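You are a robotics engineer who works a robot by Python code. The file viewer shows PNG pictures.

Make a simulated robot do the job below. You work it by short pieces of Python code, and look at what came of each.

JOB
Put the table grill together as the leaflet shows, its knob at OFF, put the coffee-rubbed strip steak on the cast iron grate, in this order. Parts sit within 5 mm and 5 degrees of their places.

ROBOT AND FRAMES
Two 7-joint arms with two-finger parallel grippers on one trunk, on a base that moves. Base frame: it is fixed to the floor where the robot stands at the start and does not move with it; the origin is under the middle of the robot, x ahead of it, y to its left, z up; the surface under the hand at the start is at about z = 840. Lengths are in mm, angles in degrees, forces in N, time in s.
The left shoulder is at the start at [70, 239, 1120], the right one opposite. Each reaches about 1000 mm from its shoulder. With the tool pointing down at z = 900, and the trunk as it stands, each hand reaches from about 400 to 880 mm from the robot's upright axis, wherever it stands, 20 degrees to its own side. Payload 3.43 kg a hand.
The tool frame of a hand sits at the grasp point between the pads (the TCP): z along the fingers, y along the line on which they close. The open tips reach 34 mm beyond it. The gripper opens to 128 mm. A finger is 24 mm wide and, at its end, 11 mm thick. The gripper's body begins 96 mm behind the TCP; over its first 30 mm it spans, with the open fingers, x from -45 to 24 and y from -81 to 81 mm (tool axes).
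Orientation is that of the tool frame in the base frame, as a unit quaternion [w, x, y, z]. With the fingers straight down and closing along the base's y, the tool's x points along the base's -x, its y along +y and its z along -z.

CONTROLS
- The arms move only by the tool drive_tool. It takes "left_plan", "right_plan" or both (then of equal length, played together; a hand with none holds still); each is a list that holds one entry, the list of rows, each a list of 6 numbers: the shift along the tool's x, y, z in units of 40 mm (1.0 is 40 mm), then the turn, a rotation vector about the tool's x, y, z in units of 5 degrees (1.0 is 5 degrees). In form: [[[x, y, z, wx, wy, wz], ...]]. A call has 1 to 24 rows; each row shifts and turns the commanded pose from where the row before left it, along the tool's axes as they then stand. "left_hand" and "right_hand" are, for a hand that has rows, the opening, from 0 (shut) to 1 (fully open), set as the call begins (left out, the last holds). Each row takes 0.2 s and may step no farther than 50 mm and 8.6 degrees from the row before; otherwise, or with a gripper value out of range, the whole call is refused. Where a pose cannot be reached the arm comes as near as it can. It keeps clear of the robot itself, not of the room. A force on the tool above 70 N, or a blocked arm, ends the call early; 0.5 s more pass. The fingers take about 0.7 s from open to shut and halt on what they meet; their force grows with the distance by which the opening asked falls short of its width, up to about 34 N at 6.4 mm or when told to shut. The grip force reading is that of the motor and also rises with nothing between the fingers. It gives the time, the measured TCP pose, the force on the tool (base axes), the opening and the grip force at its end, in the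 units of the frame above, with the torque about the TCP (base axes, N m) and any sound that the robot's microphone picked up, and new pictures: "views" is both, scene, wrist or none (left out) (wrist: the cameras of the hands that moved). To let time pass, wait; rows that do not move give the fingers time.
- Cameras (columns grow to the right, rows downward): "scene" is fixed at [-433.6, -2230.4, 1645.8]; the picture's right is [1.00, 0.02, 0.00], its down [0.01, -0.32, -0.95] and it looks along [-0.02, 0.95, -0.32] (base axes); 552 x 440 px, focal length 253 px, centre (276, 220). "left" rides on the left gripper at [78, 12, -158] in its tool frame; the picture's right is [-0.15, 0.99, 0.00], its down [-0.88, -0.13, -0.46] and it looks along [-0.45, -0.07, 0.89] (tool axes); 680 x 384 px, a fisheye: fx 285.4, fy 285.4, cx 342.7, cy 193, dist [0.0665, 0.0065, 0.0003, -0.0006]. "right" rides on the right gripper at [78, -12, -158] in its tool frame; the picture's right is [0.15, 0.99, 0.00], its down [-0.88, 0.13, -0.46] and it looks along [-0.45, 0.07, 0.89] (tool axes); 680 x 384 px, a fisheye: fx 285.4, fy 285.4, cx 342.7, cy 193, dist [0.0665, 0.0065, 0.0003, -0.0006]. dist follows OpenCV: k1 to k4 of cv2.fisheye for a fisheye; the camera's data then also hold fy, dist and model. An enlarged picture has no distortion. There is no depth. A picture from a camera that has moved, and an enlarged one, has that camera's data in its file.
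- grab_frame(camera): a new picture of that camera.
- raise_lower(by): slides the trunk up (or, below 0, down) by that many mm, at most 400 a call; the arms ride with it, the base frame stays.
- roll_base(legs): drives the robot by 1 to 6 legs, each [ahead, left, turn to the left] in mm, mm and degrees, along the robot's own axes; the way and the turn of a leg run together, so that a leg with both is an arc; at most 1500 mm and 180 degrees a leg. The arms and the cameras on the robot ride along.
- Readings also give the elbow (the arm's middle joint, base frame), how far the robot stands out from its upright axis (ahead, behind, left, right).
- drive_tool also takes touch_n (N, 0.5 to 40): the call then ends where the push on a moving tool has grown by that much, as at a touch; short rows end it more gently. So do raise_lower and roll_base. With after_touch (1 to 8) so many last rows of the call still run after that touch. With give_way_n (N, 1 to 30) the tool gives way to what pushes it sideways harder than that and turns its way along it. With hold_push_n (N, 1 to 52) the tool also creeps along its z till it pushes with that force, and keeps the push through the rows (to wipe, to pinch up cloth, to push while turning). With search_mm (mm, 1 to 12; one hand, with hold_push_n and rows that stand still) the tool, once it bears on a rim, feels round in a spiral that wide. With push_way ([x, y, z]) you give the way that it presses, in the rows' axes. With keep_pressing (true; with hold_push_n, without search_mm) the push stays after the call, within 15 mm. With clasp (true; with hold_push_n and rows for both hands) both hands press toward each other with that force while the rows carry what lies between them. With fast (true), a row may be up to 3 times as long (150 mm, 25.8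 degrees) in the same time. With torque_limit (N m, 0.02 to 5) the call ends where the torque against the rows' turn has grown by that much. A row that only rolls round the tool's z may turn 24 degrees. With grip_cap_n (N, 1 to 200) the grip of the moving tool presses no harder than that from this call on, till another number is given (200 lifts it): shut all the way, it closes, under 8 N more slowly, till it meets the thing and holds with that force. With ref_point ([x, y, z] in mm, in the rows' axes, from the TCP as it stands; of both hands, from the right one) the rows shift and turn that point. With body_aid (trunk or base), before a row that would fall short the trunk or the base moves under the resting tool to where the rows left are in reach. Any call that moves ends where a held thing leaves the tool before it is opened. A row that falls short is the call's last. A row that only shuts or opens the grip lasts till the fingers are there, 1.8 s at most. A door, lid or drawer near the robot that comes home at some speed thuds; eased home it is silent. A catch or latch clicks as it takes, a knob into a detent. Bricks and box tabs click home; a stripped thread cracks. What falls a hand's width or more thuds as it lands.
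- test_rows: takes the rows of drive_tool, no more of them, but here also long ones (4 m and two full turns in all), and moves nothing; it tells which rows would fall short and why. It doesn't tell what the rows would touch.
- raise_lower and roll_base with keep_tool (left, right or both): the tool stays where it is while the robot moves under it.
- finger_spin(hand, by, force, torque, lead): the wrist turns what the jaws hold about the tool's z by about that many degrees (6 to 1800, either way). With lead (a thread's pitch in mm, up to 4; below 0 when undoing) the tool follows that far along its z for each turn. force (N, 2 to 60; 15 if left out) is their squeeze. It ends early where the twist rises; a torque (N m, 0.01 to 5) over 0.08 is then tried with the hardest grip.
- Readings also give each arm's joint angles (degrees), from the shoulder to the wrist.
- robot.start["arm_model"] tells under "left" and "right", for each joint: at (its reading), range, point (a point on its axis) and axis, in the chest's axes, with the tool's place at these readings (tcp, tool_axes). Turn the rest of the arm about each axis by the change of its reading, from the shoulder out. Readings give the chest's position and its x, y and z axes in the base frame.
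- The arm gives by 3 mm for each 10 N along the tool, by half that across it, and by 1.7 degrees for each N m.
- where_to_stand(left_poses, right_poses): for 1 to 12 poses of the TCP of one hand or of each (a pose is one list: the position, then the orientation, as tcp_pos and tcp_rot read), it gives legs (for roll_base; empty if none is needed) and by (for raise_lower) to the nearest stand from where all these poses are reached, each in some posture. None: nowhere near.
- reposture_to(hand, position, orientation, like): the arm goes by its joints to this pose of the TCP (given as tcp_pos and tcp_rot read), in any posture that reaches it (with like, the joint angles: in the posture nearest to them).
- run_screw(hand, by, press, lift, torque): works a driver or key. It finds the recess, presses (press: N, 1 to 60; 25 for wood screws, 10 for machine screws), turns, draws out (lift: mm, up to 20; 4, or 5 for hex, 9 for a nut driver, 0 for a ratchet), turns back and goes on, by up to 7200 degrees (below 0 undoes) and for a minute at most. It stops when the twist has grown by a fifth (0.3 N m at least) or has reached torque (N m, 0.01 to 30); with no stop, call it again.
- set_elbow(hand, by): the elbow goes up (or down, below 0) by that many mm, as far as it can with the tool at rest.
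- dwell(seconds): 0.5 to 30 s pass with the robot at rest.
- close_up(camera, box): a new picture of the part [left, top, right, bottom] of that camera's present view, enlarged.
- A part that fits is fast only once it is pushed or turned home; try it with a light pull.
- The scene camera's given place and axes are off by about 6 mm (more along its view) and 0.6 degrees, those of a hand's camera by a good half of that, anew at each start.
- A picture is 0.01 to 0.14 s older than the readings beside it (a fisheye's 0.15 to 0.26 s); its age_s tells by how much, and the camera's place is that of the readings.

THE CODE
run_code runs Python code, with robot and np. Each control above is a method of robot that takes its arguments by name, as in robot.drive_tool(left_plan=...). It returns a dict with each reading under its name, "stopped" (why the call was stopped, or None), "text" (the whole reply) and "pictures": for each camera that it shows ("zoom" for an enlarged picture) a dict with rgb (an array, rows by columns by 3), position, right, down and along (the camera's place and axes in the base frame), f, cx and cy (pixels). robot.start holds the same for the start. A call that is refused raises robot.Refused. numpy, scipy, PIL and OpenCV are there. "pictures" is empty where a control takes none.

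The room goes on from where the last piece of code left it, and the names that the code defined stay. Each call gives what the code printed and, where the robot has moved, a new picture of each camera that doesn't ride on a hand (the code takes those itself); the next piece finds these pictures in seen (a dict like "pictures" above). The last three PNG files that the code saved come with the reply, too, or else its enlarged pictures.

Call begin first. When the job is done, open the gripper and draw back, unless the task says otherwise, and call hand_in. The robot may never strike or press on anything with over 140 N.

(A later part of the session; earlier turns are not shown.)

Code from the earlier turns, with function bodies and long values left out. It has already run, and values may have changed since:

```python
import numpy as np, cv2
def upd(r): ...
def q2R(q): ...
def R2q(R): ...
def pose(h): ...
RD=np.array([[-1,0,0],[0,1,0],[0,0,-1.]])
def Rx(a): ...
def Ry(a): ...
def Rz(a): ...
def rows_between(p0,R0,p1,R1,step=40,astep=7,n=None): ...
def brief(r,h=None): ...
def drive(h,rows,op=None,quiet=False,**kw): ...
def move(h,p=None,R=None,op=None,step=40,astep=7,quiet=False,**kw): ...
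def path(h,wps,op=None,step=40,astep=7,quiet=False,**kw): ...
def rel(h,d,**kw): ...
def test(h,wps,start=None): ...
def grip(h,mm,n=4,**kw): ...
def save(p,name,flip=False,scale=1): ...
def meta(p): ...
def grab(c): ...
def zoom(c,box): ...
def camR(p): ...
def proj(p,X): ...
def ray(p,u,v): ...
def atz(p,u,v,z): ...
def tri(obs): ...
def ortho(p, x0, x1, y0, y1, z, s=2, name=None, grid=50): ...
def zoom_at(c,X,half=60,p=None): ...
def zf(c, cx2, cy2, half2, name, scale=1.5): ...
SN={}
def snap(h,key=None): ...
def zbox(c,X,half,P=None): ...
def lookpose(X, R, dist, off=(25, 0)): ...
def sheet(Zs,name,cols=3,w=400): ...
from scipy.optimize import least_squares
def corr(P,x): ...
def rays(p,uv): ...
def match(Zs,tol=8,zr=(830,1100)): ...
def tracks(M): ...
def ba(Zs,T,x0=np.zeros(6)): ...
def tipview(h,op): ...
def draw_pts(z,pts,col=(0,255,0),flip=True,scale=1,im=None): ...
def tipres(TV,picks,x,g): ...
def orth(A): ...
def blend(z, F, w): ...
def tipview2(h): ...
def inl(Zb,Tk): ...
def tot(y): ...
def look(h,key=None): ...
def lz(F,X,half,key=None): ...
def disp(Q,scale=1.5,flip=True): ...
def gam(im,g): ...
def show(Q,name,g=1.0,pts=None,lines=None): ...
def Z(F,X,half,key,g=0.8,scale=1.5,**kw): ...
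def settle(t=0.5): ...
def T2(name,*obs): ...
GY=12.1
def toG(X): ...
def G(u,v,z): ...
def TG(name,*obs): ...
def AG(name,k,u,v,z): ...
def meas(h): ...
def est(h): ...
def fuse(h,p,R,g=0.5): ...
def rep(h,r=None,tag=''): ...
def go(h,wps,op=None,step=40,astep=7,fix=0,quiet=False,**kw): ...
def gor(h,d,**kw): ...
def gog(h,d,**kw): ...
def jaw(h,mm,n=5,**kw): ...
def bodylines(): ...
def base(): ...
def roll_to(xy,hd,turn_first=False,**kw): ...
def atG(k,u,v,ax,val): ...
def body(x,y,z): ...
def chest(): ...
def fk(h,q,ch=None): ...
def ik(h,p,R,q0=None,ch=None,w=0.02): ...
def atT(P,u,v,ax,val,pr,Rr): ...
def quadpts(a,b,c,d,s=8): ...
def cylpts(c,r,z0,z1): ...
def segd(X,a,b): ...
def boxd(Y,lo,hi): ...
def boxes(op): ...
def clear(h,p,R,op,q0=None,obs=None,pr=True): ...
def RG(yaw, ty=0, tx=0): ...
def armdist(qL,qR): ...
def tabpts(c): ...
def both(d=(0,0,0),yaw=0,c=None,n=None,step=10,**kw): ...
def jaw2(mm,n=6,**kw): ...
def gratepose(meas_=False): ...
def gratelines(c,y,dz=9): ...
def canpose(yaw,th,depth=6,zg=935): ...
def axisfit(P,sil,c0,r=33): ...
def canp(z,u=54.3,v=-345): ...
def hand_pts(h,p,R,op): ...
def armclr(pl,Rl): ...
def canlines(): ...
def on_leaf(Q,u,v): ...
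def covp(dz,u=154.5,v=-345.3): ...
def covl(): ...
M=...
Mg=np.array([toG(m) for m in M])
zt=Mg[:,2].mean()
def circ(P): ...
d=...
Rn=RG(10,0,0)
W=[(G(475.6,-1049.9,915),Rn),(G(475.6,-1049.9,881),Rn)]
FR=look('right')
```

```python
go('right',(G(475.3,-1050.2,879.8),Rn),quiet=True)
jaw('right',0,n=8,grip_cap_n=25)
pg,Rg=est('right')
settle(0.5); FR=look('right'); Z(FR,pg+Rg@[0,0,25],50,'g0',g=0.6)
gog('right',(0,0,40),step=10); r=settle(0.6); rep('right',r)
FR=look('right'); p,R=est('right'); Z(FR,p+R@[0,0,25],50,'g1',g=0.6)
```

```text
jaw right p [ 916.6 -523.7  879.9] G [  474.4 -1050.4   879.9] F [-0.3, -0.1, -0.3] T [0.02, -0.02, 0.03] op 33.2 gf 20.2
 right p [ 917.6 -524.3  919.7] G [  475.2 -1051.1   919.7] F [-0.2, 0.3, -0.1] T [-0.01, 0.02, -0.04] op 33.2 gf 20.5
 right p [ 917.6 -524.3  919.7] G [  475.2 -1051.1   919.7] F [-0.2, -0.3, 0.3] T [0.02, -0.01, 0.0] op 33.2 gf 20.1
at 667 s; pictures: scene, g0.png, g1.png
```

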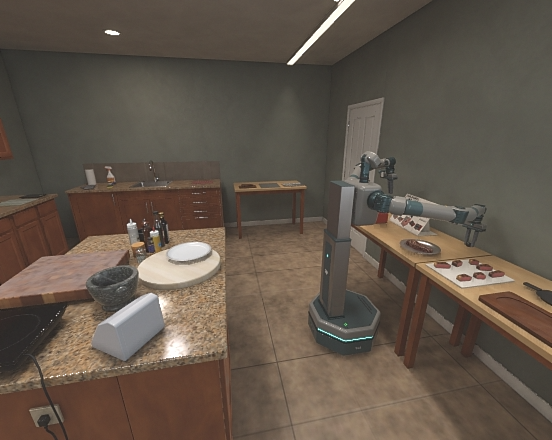

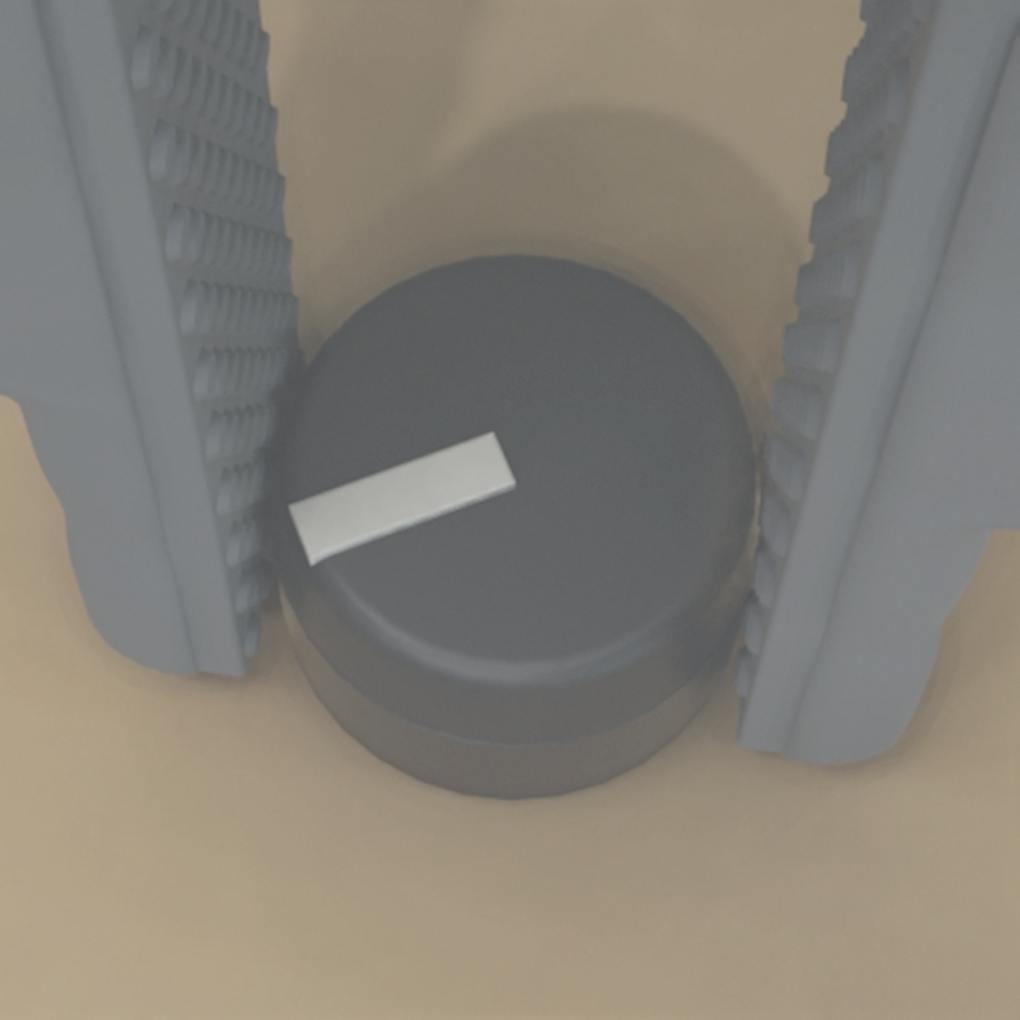

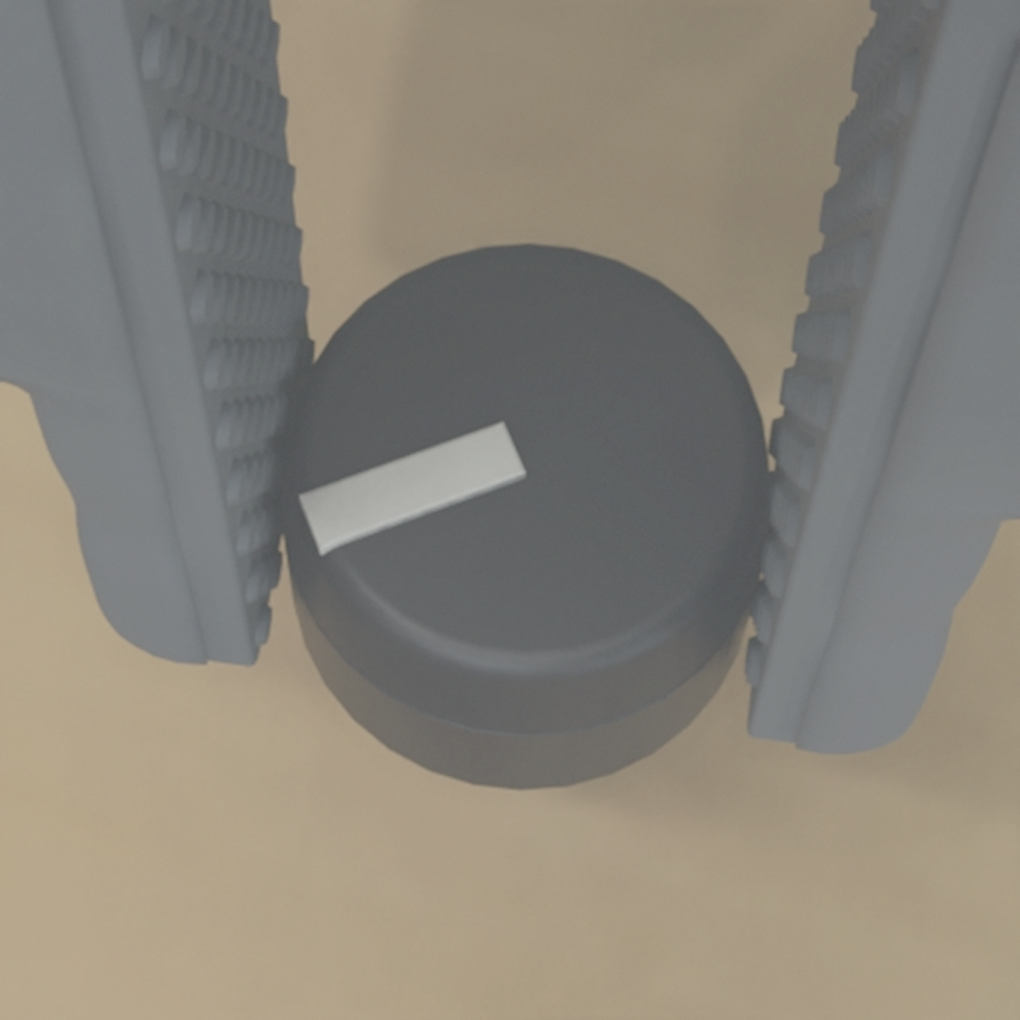

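```python
def intool(k,u,v,zt,pR=None):
    p,R=pR or SN[k]['tcp']; c=np.array(SN[k]['position']); d=atz(SN[k],u,v,c[2]-100)-c
    c=R.T@(c-p); d=R.T@d; return c+d*(zt-c[2])/d[2]
print(SN['g1'].keys())
pR=FR['tcp']
print('bottom',circ([intool('g1',u,v,39.9,pR) for u,v in [(522,789),(390,749),(660,748),(310,645),(735,660)]]))
print('top',circ([intool('g1',u,v,18.9,pR) for u,v in [(528,243),(390,287),(660,283),(320,358),(750,385)]]))
P=np.array([intool('g1',u,v,17.4,pR) for u,v in [(503,421),(526,473),(321,553),(299,497)]]); d=P[2]+P[3]-P[0]-P[1]; print(P,np.degrees(np.arctan2(d[1],d[0])))
jaw('right',0,n=3,grip_cap_n=200)
go('right',[(G(400,-1040,1050),RG(0,0,0)),(G(200,-1030,1170),RG(0,10,0))])
r=roll_to(G(-480,-770,0)[:2],GY)
r=roll_to(G(-480,-200,0)[:2],GY)
```

```text
dict_keys(['position', 'right', 'down', 'along', 'f', 'cx', 'cy', 'age_s', 'rgb', 'tcp', 'hand'])
bottom (array([-0.53, -0.28]), np.float64(16.718766863029504))
top (array([-0.56, -0.31]), np.float64(15.78978739873168))
[[-1.91  1.67 17.4 ]
 [ 1.61 -0.37 17.4 ]
 [ 9.19 12.08 17.4 ]
 [ 5.5  14.19 17.4 ]] 59.02788056297853
jaw right p [ 917.7 -524.3  919.9] G [  475.4 -1051.2   919.9] F [0.1, -0.6, -0.2] T [0.0, 0.03, 0.0] op 32.5 gf 33.5
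 right p [ 643.3 -560.3 1169.7] G [  199.5 -1028.9  1169.7] F [0.0, 0.0, 1.1] T [-0.01, -0.02, -0.02] op 32.5 gf 33.5
base [ -71.7 -450.7   12.1] G [-476.68 -771.81    0.  ]
 left p [ 320.5 -109.3 1199.8] G [ -21.6 -520.3 1199.8] F [0.3, 0.6, 0.4] T [0.01, -0.01, -0.01] op 9.3 gf 0.0
 right p [ 469.8 -593.8 1169.2] G [   22.8 -1025.3  1169.2] F [-1.1, 0.5, 0.5] T [-0.02, 0.03, 0.02] op 32.5 gf 33.5
base [-202.2  112.8   12.7] G [-486.16 -193.47    0.  ]
 left p [ 187.4  456.6 1200. ] G [ -33.2   61.  1200. ] F [0.5, 0.4, 0.0] T [0.02, 0.03, 0.0] op 9.3 gf 0.0
 right p [ 342.2  -25.8 1170.1] G [  17.1 -443.1 1170.1] F [0.4, 0.0, 0.2] T [-0.04, 0.04, -0.01] op 32.5 gf 33.2
at 677 s; pictures: scene
```

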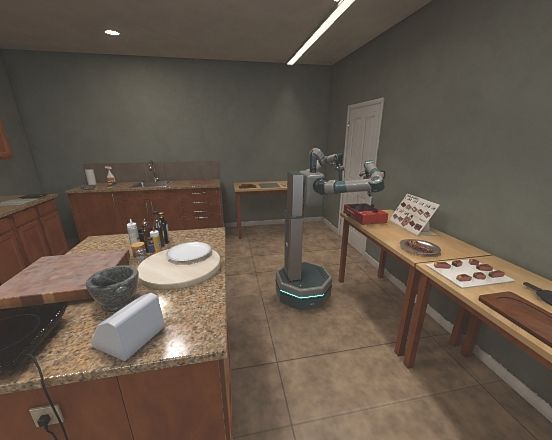

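```python
pR2=G(90,-400,1150); RR2=RG(0,0,55)
Rl=Rz(GY-70)@Ry(-52)@RD; pl=G(70,-200,1125)
qR,e=ik('right',pR2,RR2); ptsR=fk('right',qR)[2]; HP=hand_pts('right',pR2,RR2,33)
print(e,armclr(pl,Rl)); print(test('right',[(pR2,RR2)])['text'][:50]); print(test('left',[(pl,Rl)])['text'][:50])
go('right',(pR2,RR2),astep=6); go('left',(pl,Rl),op=128); settle(0.5)
FL=look('left'); p,R=est('right')
Z(FL,p+R@[0,0,36],25,'a',g=0.45,pts=[p+R@[-0.5,-0.3,39.9]]); show(disp(FL,2),'b.png')
```

```text
0.007902991429961847 (np.float64(0.0), [86, 39, -77, 122, -99, 50, -165], 124, 325, 309, 1095)
2 rows: every row is in reach
every row is in reach
3 rows: every row is in reach
every row is in reach
 right p [ 404.1   30.2 1150.1] G [  89.4 -401.3 1150.1] F [0.4, -0.3, -0.5] T [0.0, 0.02, 0.0] op 32.5 gf 33.2
 left p [ 343.1  223.  1124.7] G [  70.1 -200.  1124.7] F [0.0, -0.6, 0.6] T [-0.02, -0.02, -0.01] op 127.7 gf 0.2
at 683 s; pictures: scene, a.png, b.png
```

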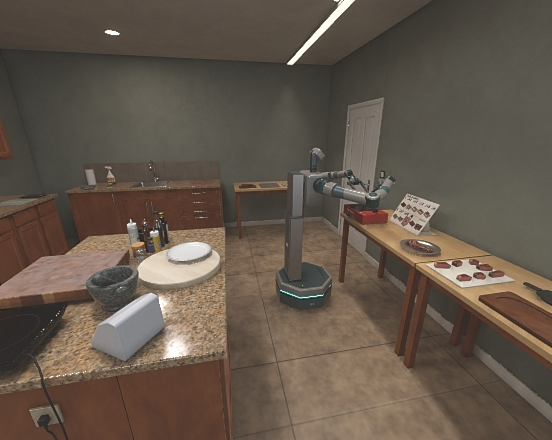

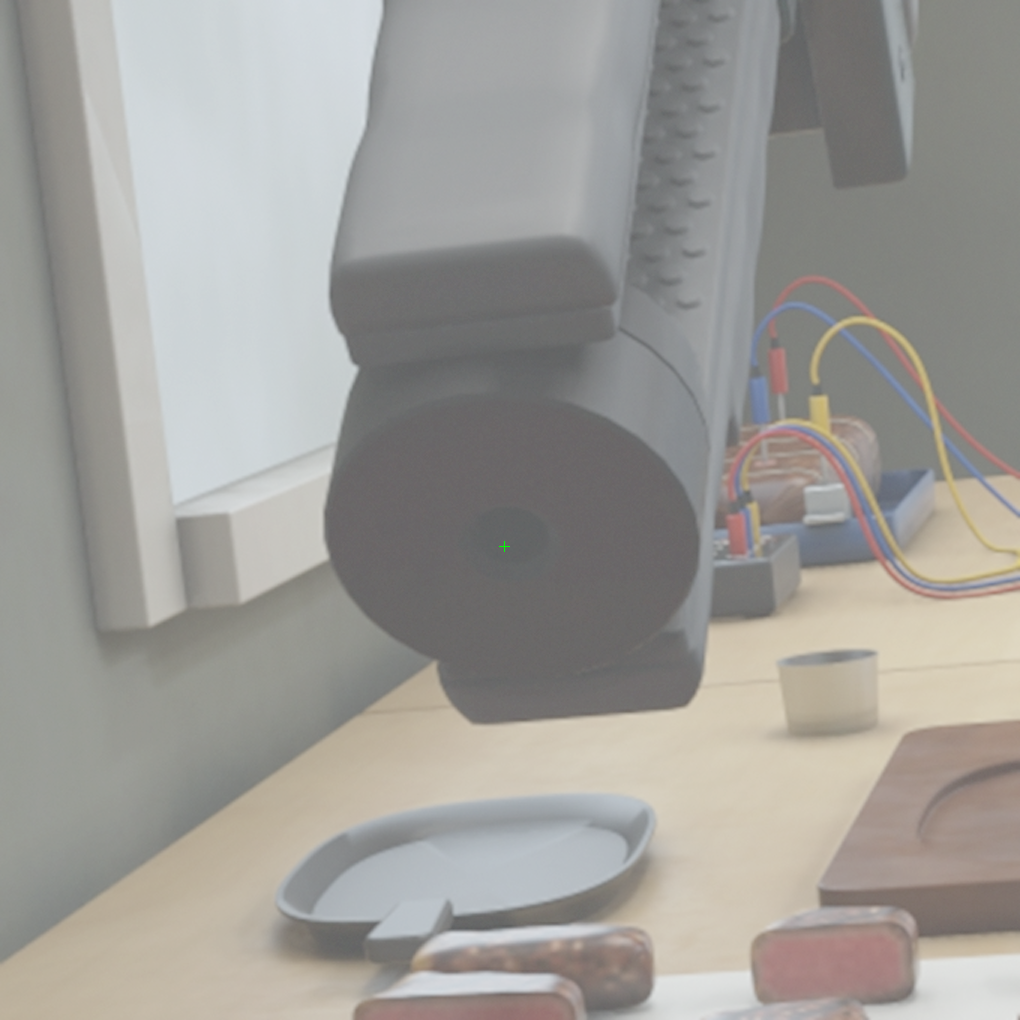

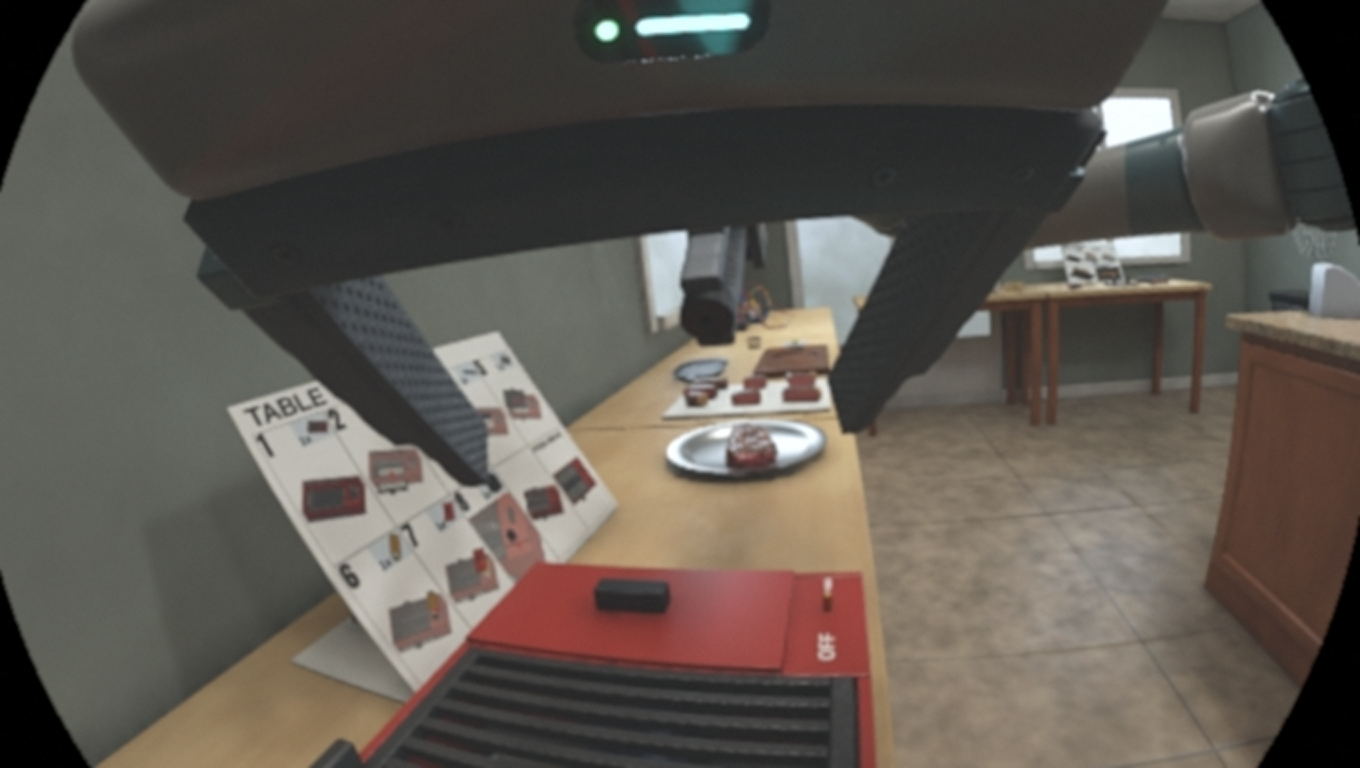

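```python
Rn=RG(-31,0,0); KB=np.array([-0.55,-0.3,39.9])
def knobp(u,v,zb): return G(u,v,zb)-Rn@KB
Rl=Rz(GY-68)@Ry(-55)@RD; pl=G(75,-195,1020)
for zb in (1010,938):
    qR,e=ik('right',knobp(26.7,-353.4,zb),Rn); ptsR=fk('right',qR)[2]; HP=hand_pts('right',knobp(26.7,-353.4,zb),Rn,33); print(e,qR,armclr(pl,Rl))
print(toG(pl+Rl@[78,12,-158])); clear('left',pl,Rl,128)
print(test('left',[(pl,Rl)])['text'][:150])
print(test('right',[(G(50,-380,1120),RG(-10,0,15)),(knobp(26.7,-353.4,1010),Rn),(knobp(26.7,-353.4,935),Rn)])['text'][:150])
```

```text
0.011243748269317923 [ 93.6   39.73 -84.5  119.34 -83.73  95.46 -68.2 ] (np.float64(0.0), [71, 41, -77, 123, -115, 44, -165], 70, 192, 216, 991)
0.012278152905040656 [ 84.34  39.9  -84.64 120.08 -92.88  93.7  -68.35] (np.float64(0.0), [71, 41, -77, 123, -115, 44, -165], 65, 149, 213, 991)
[  20.88  -29.02 1046.73]
[  75. -195. 1020.] ikerr 0.0 [71, 41, -77, 123, -115, 44, -165] {'leaf': ('tip+', 265), 'strut': ('tip+', 507), 'grill': ('tip-', 57), 'plate': ('tip-', 611), 'meat': ('tip-', 934), 'wall': ('tip+', 473), 'table': ('tip+', np.float64(150.7))}
1 rows: every row is in reach
every row is in reach
4 rows: every row is in reach
every row is in reach
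at 683 s; pictures: scene
```

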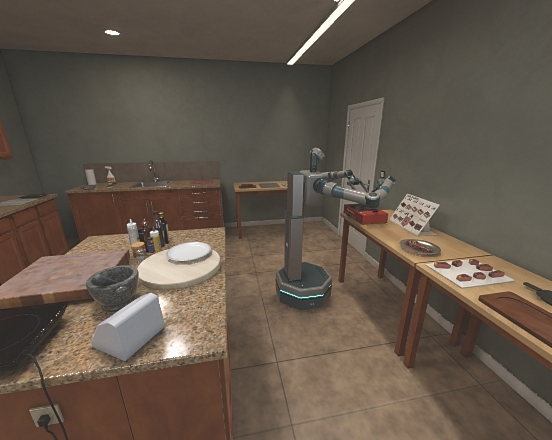

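```python
go('left',(pl,Rl),op=10)
go('right',[(G(50,-380,1120),RG(-10,0,15)),(knobp(26.7,-353.4,1015),Rn)],astep=6,fix=1); settle(0.5)
FL=look('left'); FR=look('right'); S=G(26.7,-353.4,951)
Z(FL,S,20,'s1',g=0.7,pts=[S]); Z(FR,S,30,'s2',g=0.7,pts=[S]); show(disp(FR,2),'c.png')
```

```text
left p [ 347.6  228.  1019.8] G [  75.6 -196.  1019.8] F [0.8, -1.6, 0.2] T [-0.05, -0.03, 0.0] op 10.6 gf 0.0
 right p [ 332.2   64.3 1055.1] G [  26.2 -352.9 1055.1] F [0.1, 0.4, -0.4] T [0.02, 0.01, 0.01] op 32.5 gf 33.2
at 688 s; pictures: scene, s1.png, s2.png, c.png
```

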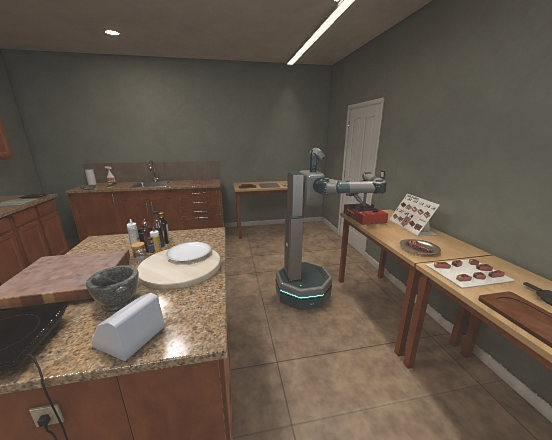

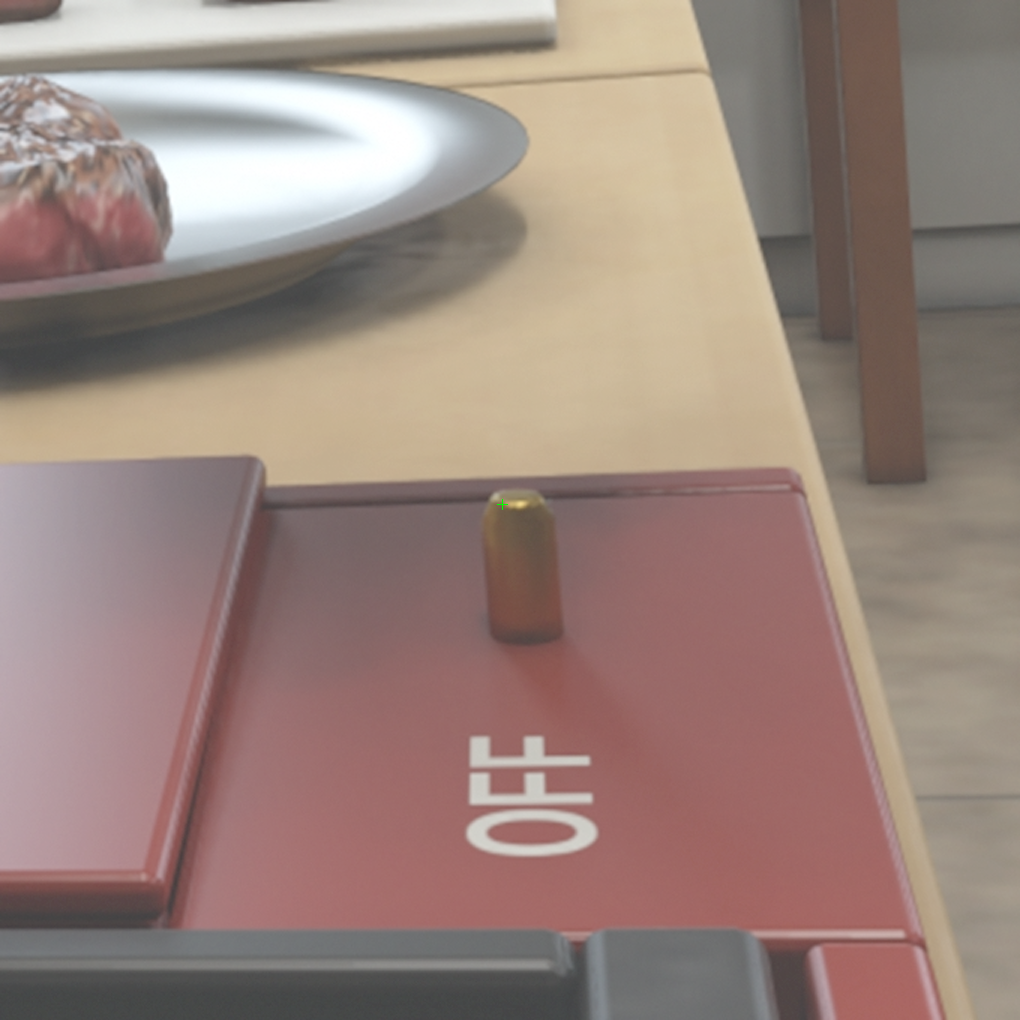

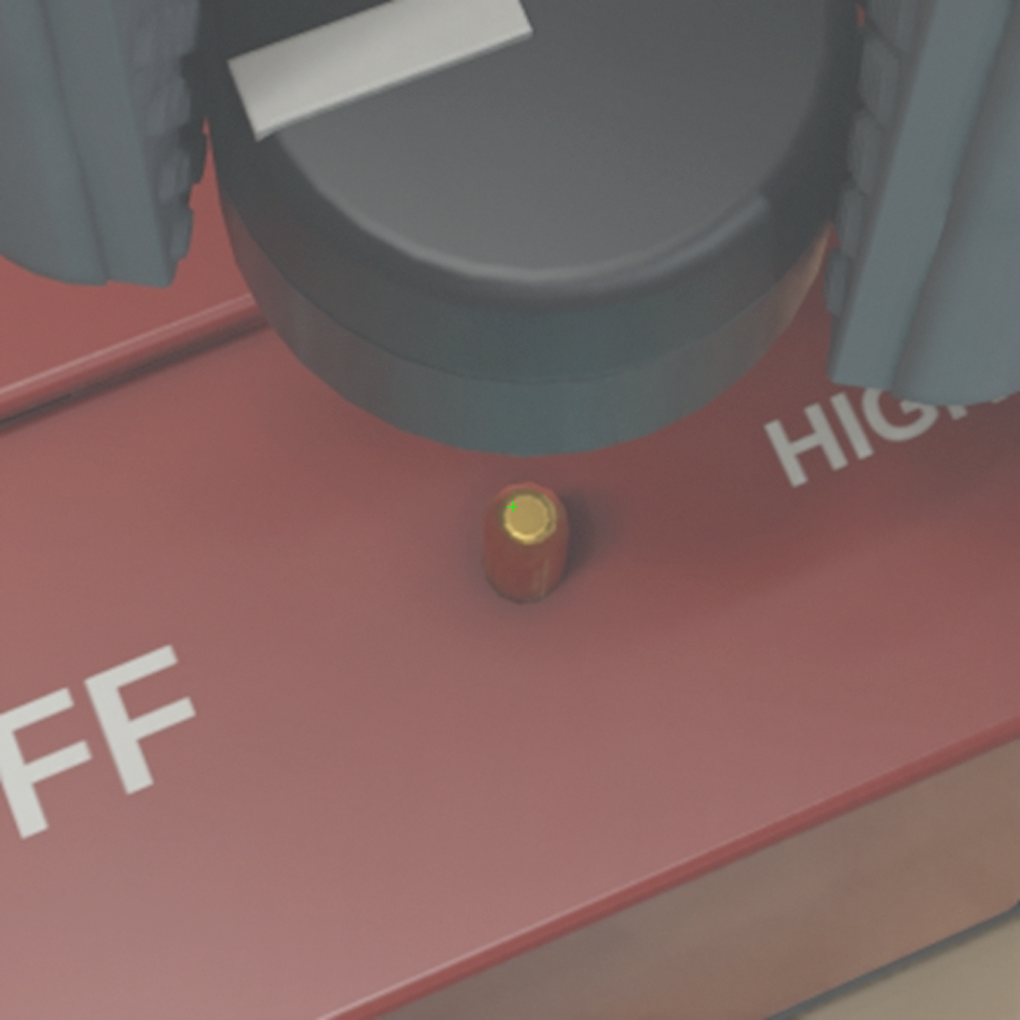

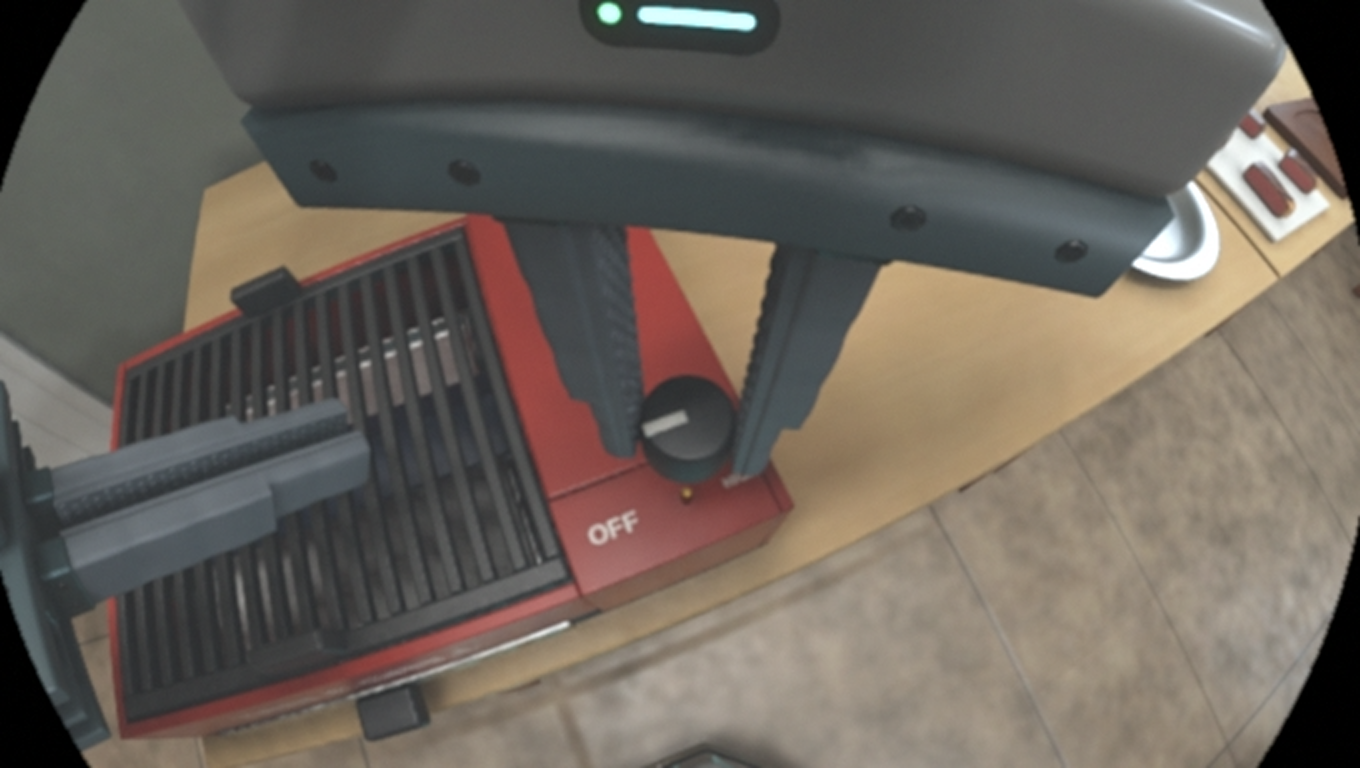

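```python
S=TG('stem',('s1',517,497),('s2',528,517)); Sg=toG(S)
AG('r only','s2',528,517,Sg[2])
a=toG(atz(SN['s2'],0,402,942)); b=toG(atz(SN['s2'],245,302,942)); print('cover edge',a,b,np.degrees(np.arctan2(*(a-b)[[1,0]])))
a=toG(atz(SN['s2'],330,1017,938)); b=toG(atz(SN['s2'],1015,722,938)); print('front edge',a,b,np.degrees(np.arctan2(*(a-b)[[1,0]])))
p,R=est('right'); Z(FR,p+R@[0,0,25],50,'g2',g=0.6)
Sg[:2]=(Sg[:2]+toG(atz(SN['s2'],528,517,Sg[2]))[:2])/2
r=go('right',(knobp(Sg[0],Sg[1],Sg[2]+4),Rn),step=15,fix=2,touch_n=3); settle(0.5)
FL=look('left'); p,R=est('right'); Z(FL,S,20,'s3',g=0.6,pts=[S,p+R@KB])
```

```text
stem [  25.5 -354.   951.4] [0.03, 0.03]
r only [  25.5 -354.   951.4]
cover edge [  50.8  -322.94  942.  ] [  51.1  -342.27  942.  ] 90.87126915650259
front edge [   1.89 -329.34  938.  ] [   2.   -381.92  938.  ] 90.11813557690785
 right p [331.3  63.2 995.4] G [  25.1 -353.8  995.4] F [-0.6, 0.4, 0.7] T [0.02, -0.01, 0.01] op 32.5 gf 32.9
at 693 s; pictures: scene, g2.png, s3.png
```

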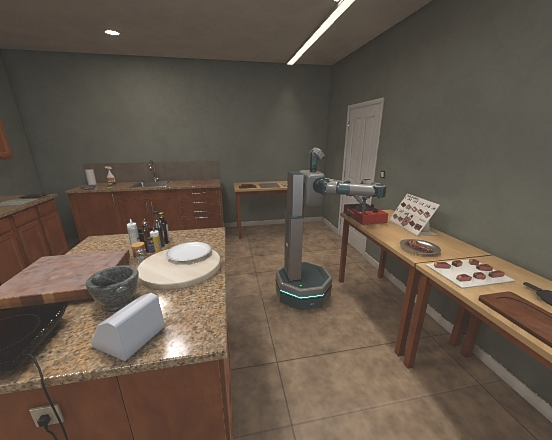

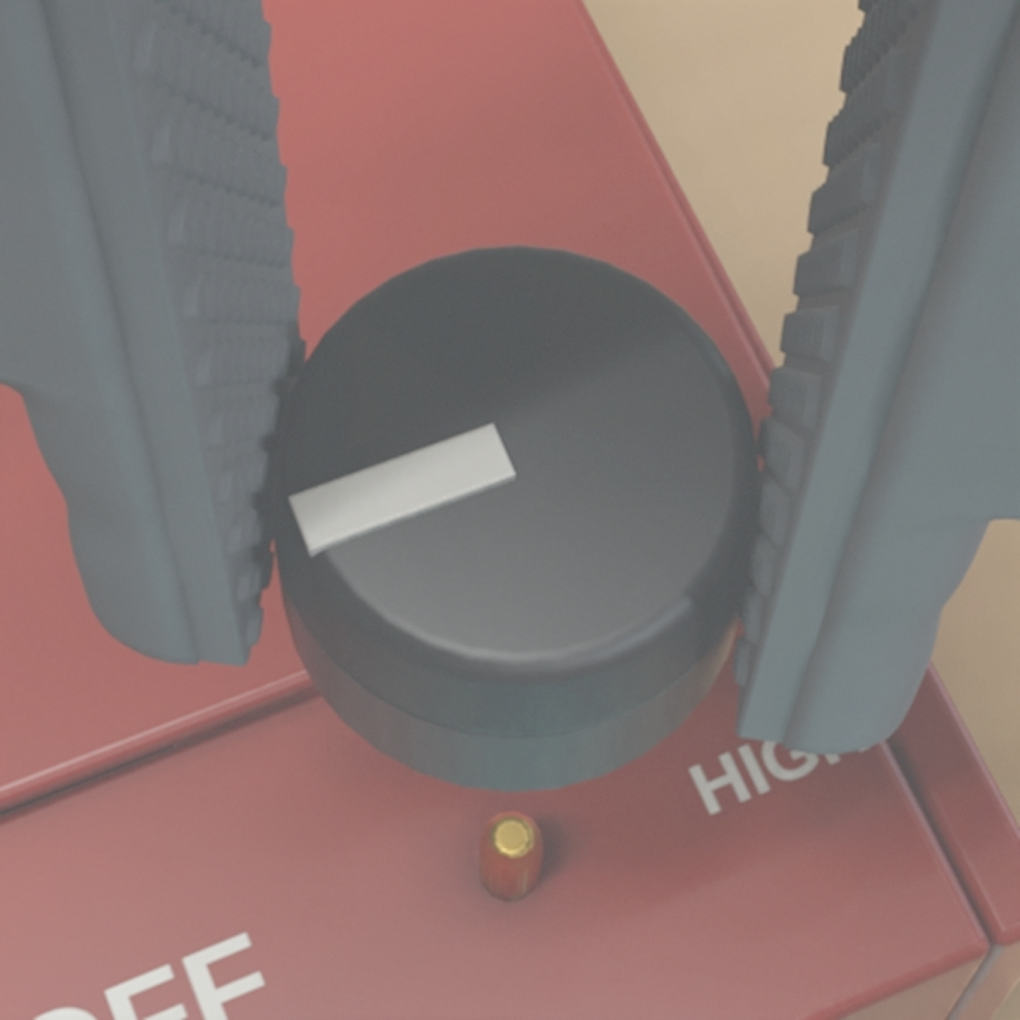

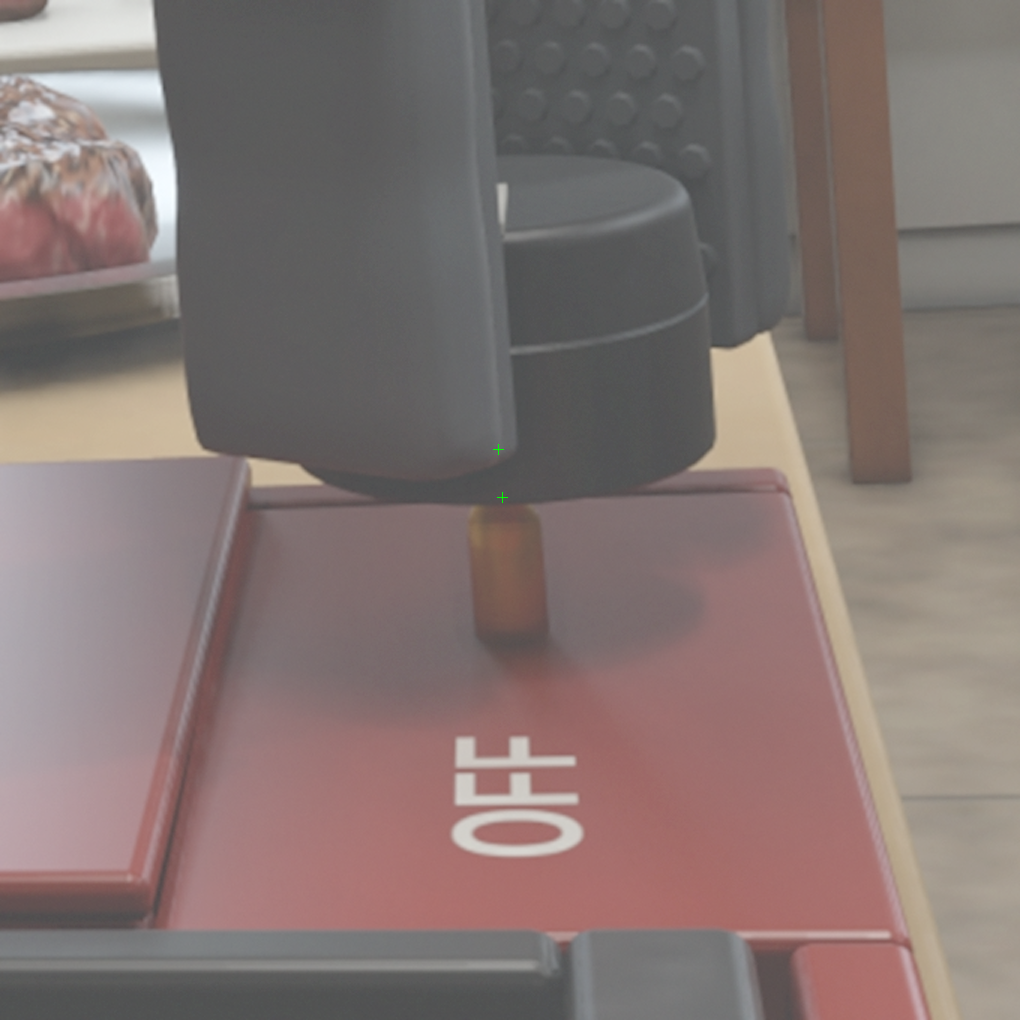

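```python
Q=SN['s3']; pts=np.array([(302,465),(340,487),(400,499),(560,501),(620,493),(680,472),(705,455),(716,432)],float)
t=np.linspace(0,2*np.pi,720)
def resid(x):
    c=G(x[0],toG(p+R@KB)[1],x[1]); uv=proj(Q,c+17*np.c_[np.cos(t),np.sin(t),0*t]); return [np.min(np.linalg.norm(uv-q,axis=1)) for q in pts]
s=least_squares(resid,[25.5,955.5],diff_step=None,method='trf',x_scale=1,jac='3-point'); print(s.x,np.round(s.fun,1),toG(p+R@KB),Sg)
P=np.array([intool('g2',u,v,17.4,SN['g2']['tcp']) for u,v in [(493,423),(516,475),(311,554),(289,499)]]); d=P[2]+P[3]-P[0]-P[1]; print(np.degrees(np.arctan2(d[1],d[0])))
dg=Rz(-GY)@R@d; print('mark heading',np.degrees(np.arctan2(dg[1],dg[0])))
print('tilt',np.degrees(np.arccos(-R[2,2])))
```

```text
[ 25.14 955.97] [3.6 0.8 0.1 2.3 3.3 0.4 3.4 1.8] [  25.55 -354.32  955.47] [  25.48 -354.    951.42]
59.16206991801206
mark heading 89.74488808090317
tilt 0.12253047369307848
at 693 s; pictures: none, as the robot has not moved
```

```python
r=go('right',(knobp(25.7,-354.0,935),Rn),step=1.5,touch_n=4)
r=settle(0.6); rep('right',r); p,R=est('right'); print('knob bottom',toG(p+R@KB))
FL=look('left'); Z(FL,S,20,'s3',g=0.6)
```

```text
right p [331.1  64.1 980.4] G [  25.  -352.9  980.4] F [-0.3, 4.4, 0.6] T [-0.05, 0.05, 0.06] op 32.5 gf 33.5
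   STOPPED: stopped in row 14 (right hand): the force on the tool changed by as much as was asked; the commanded pose now lies on the row's line, as far along as the tool got
   >> heard: snap
   >> stopped in row 14 (right hand): the force on the tool changed by as much as was asked; the commanded pose now lies on the row's line, as far along as the tool got
 right p [331.1  64.1 980.4] G [  25.  -352.9  980.4] F [-0.1, 2.6, 1.2] T [0.08, 0.05, 0.01] op 32.5 gf 33.6
knob bottom [  25.44 -353.41  940.51]
at 697 s; pictures: scene, s3.png
```

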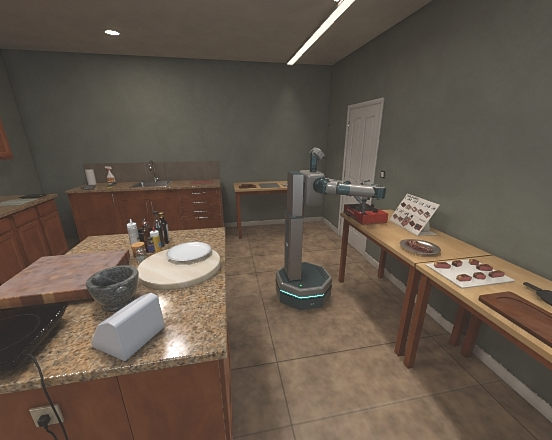

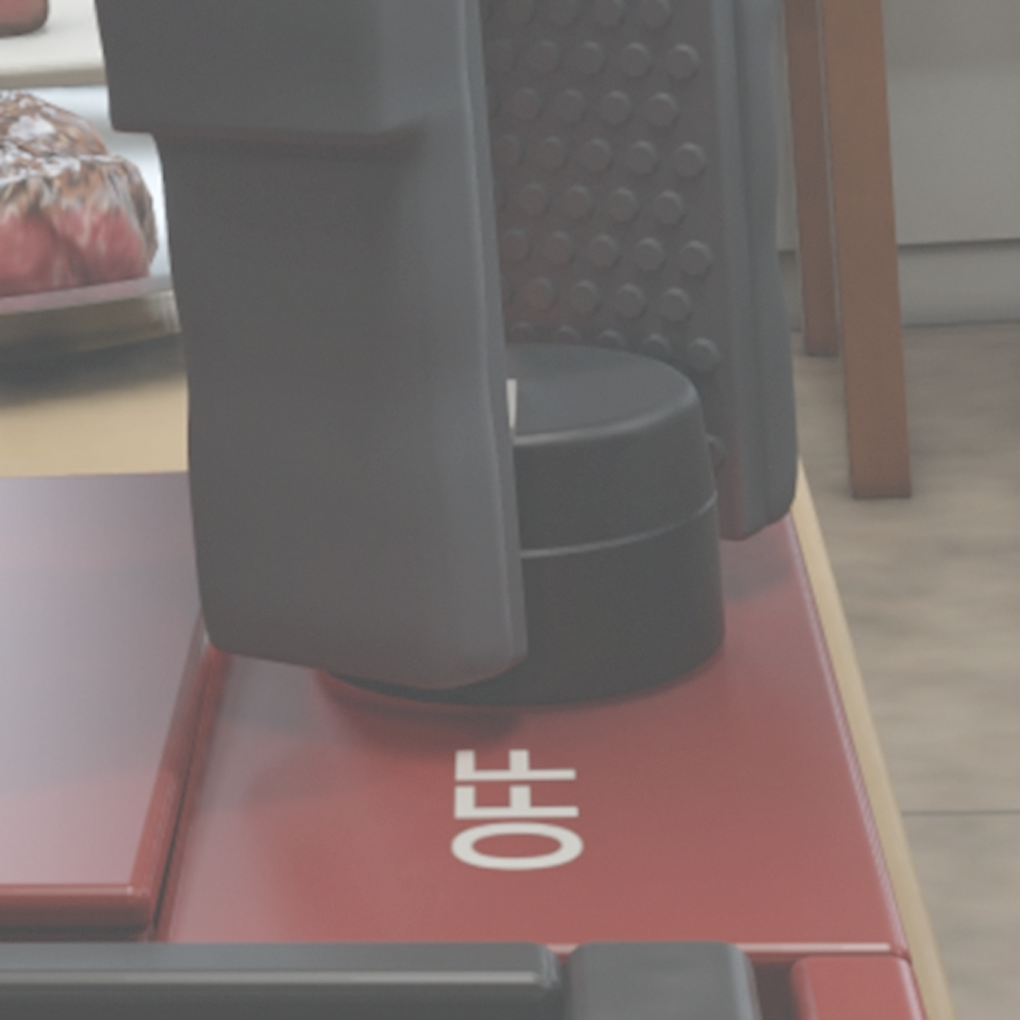

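```python
p0,R0=est('right')
r=go('right',(p0+[0,0,-4],R0),step=0.7,touch_n=7)
r=settle(0.6); rep('right',r); p,R=est('right'); print('knob bottom',toG(p+R@KB))
r=go('right',(p+[0,0,3],R0),step=0.4,touch_n=4)
r=settle(0.6); rep('right',r); p,R=est('right'); print('knob bottom',toG(p+R@KB))
FL=look('left'); Z(FL,S,20,'s4',g=0.6)
```

```text
right p [331.   64.1 980.4] G [  25.  -352.9  980.4] F [0.0, 3.2, -1.0] T [0.06, 0.08, -0.02] op 32.5 gf 33.4
   STOPPED: stopped in row 6 (right hand): the force on the tool changed by as much as was asked; the commanded pose now lies on the row's line, as far along as the tool got
   >> stopped in row 6 (right hand): the force on the tool changed by as much as was asked; the commanded pose now lies on the row's line, as far along as the tool got
 right p [331.   64.1 980.4] G [  25.  -352.9  980.4] F [0.0, 2.5, -0.4] T [0.03, 0.0, 0.02] op 32.5 gf 33.2
knob bottom [  25.41 -353.37  940.48]
 right p [331.   64.1 980.4] G [  25.  -352.9  980.4] F [0.1, 2.7, 0.5] T [0.04, 0.05, 0.02] op 32.5 gf 32.4
   STOPPED: stopped in row 8 (right hand): the force on the tool changed by as much as was asked; the commanded pose now lies on the row's line, as far along as the tool got
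   >> stopped in row 8 (right hand): the force on the tool changed by as much as was asked; the commanded pose now lies on the row's line, as far along as the tool got
 right p [331.   64.1 980.4] G [  25.  -352.9  980.4] F [0.5, 2.1, 0.6] T [0.07, 0.02, -0.01] op 32.5 gf 33.1
knob bottom [  25.42 -353.37  940.49]
at 702 s; pictures: scene, s4.png
```

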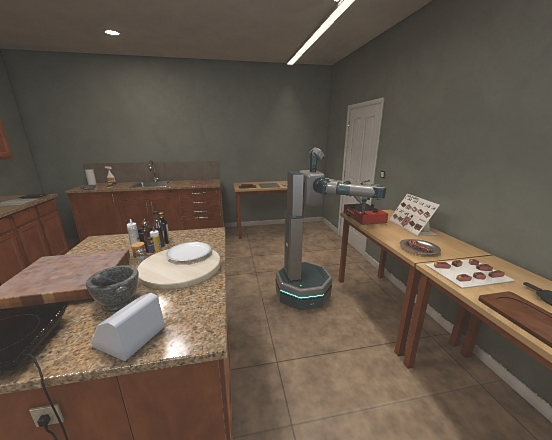

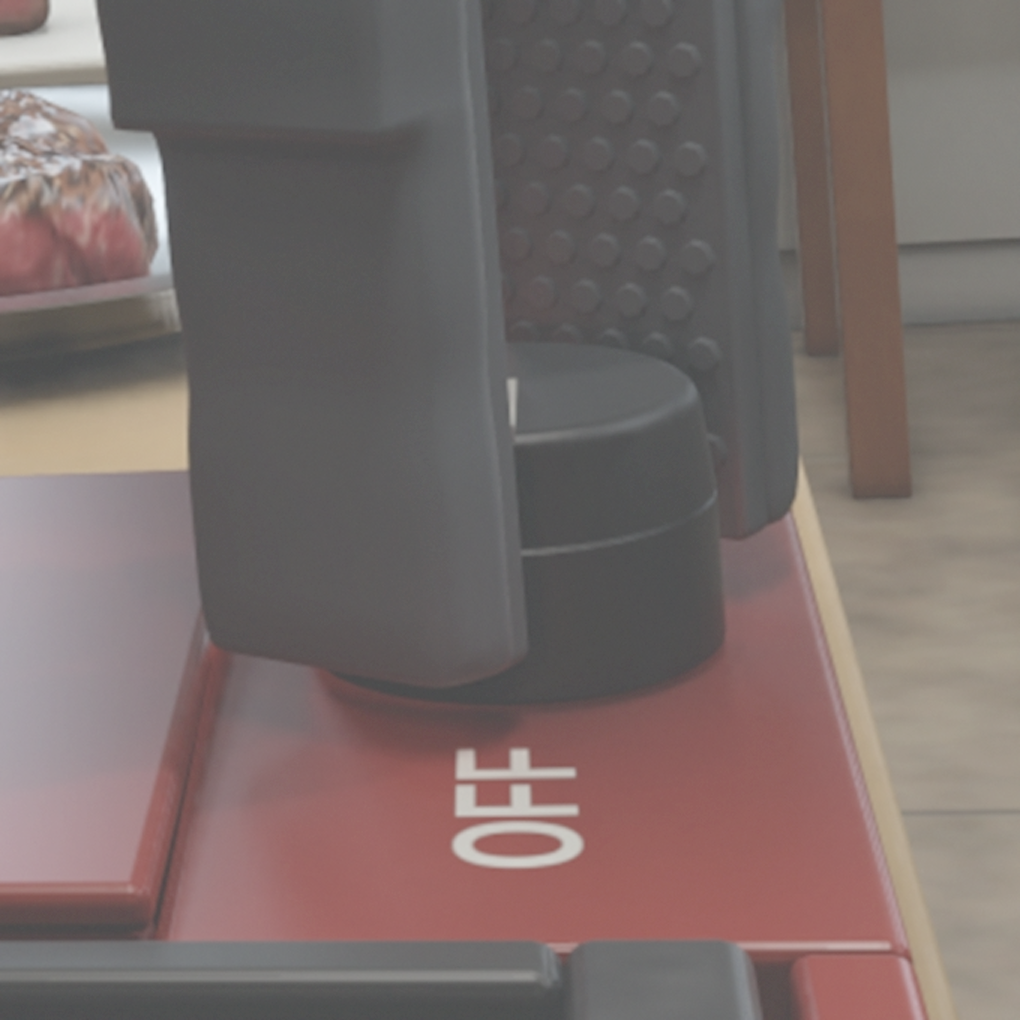

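```python
jaw('right',46,n=5)
gog('right',(0,0,45),step=12,touch_n=4)
go('left',[(G(75,-150,1100),Rl),(G(60,-40,1170),Rz(GY-25)@Ry(-25)@RD),(G(0,55,1200),Rz(GY)@Ry(-10)@RD)])
go('right',(G(70,-345,1040),RG(0,0,0)),op=128); settle(0.5)
FR=look('right'); Z(FR,G(26,-345,950),60,'a',g=0.7); show(disp(FR,2),'b.png')
```

```text
jaw right p [331.2  63.9 980.2] G [  25.2 -353.1  980.2] F [-0.4, -0.2, -0.5] T [-0.01, -0.01, 0.0] op 45.9 gf 0.1
 right p [ 331.4   63.3 1024.6] G [  25.2 -353.7 1024.6] F [-0.2, 0.0, 0.4] T [-0.01, -0.01, -0.01] op 45.9 gf 0.0
 left p [ 221.3  457.8 1200.3] G [   0.3   55.  1200.3] F [0.0, 0.4, 0.2] T [0.02, 0.02, 0.0] op 10.6 gf 0.1
 right p [ 373.8   81.3 1040.7] G [  70.5 -345.  1040.7] F [-0.3, 0.5, 0.0] T [-0.01, -0.02, -0.02] op 127.7 gf 0.0
at 711 s; pictures: scene, a.png, b.png
```

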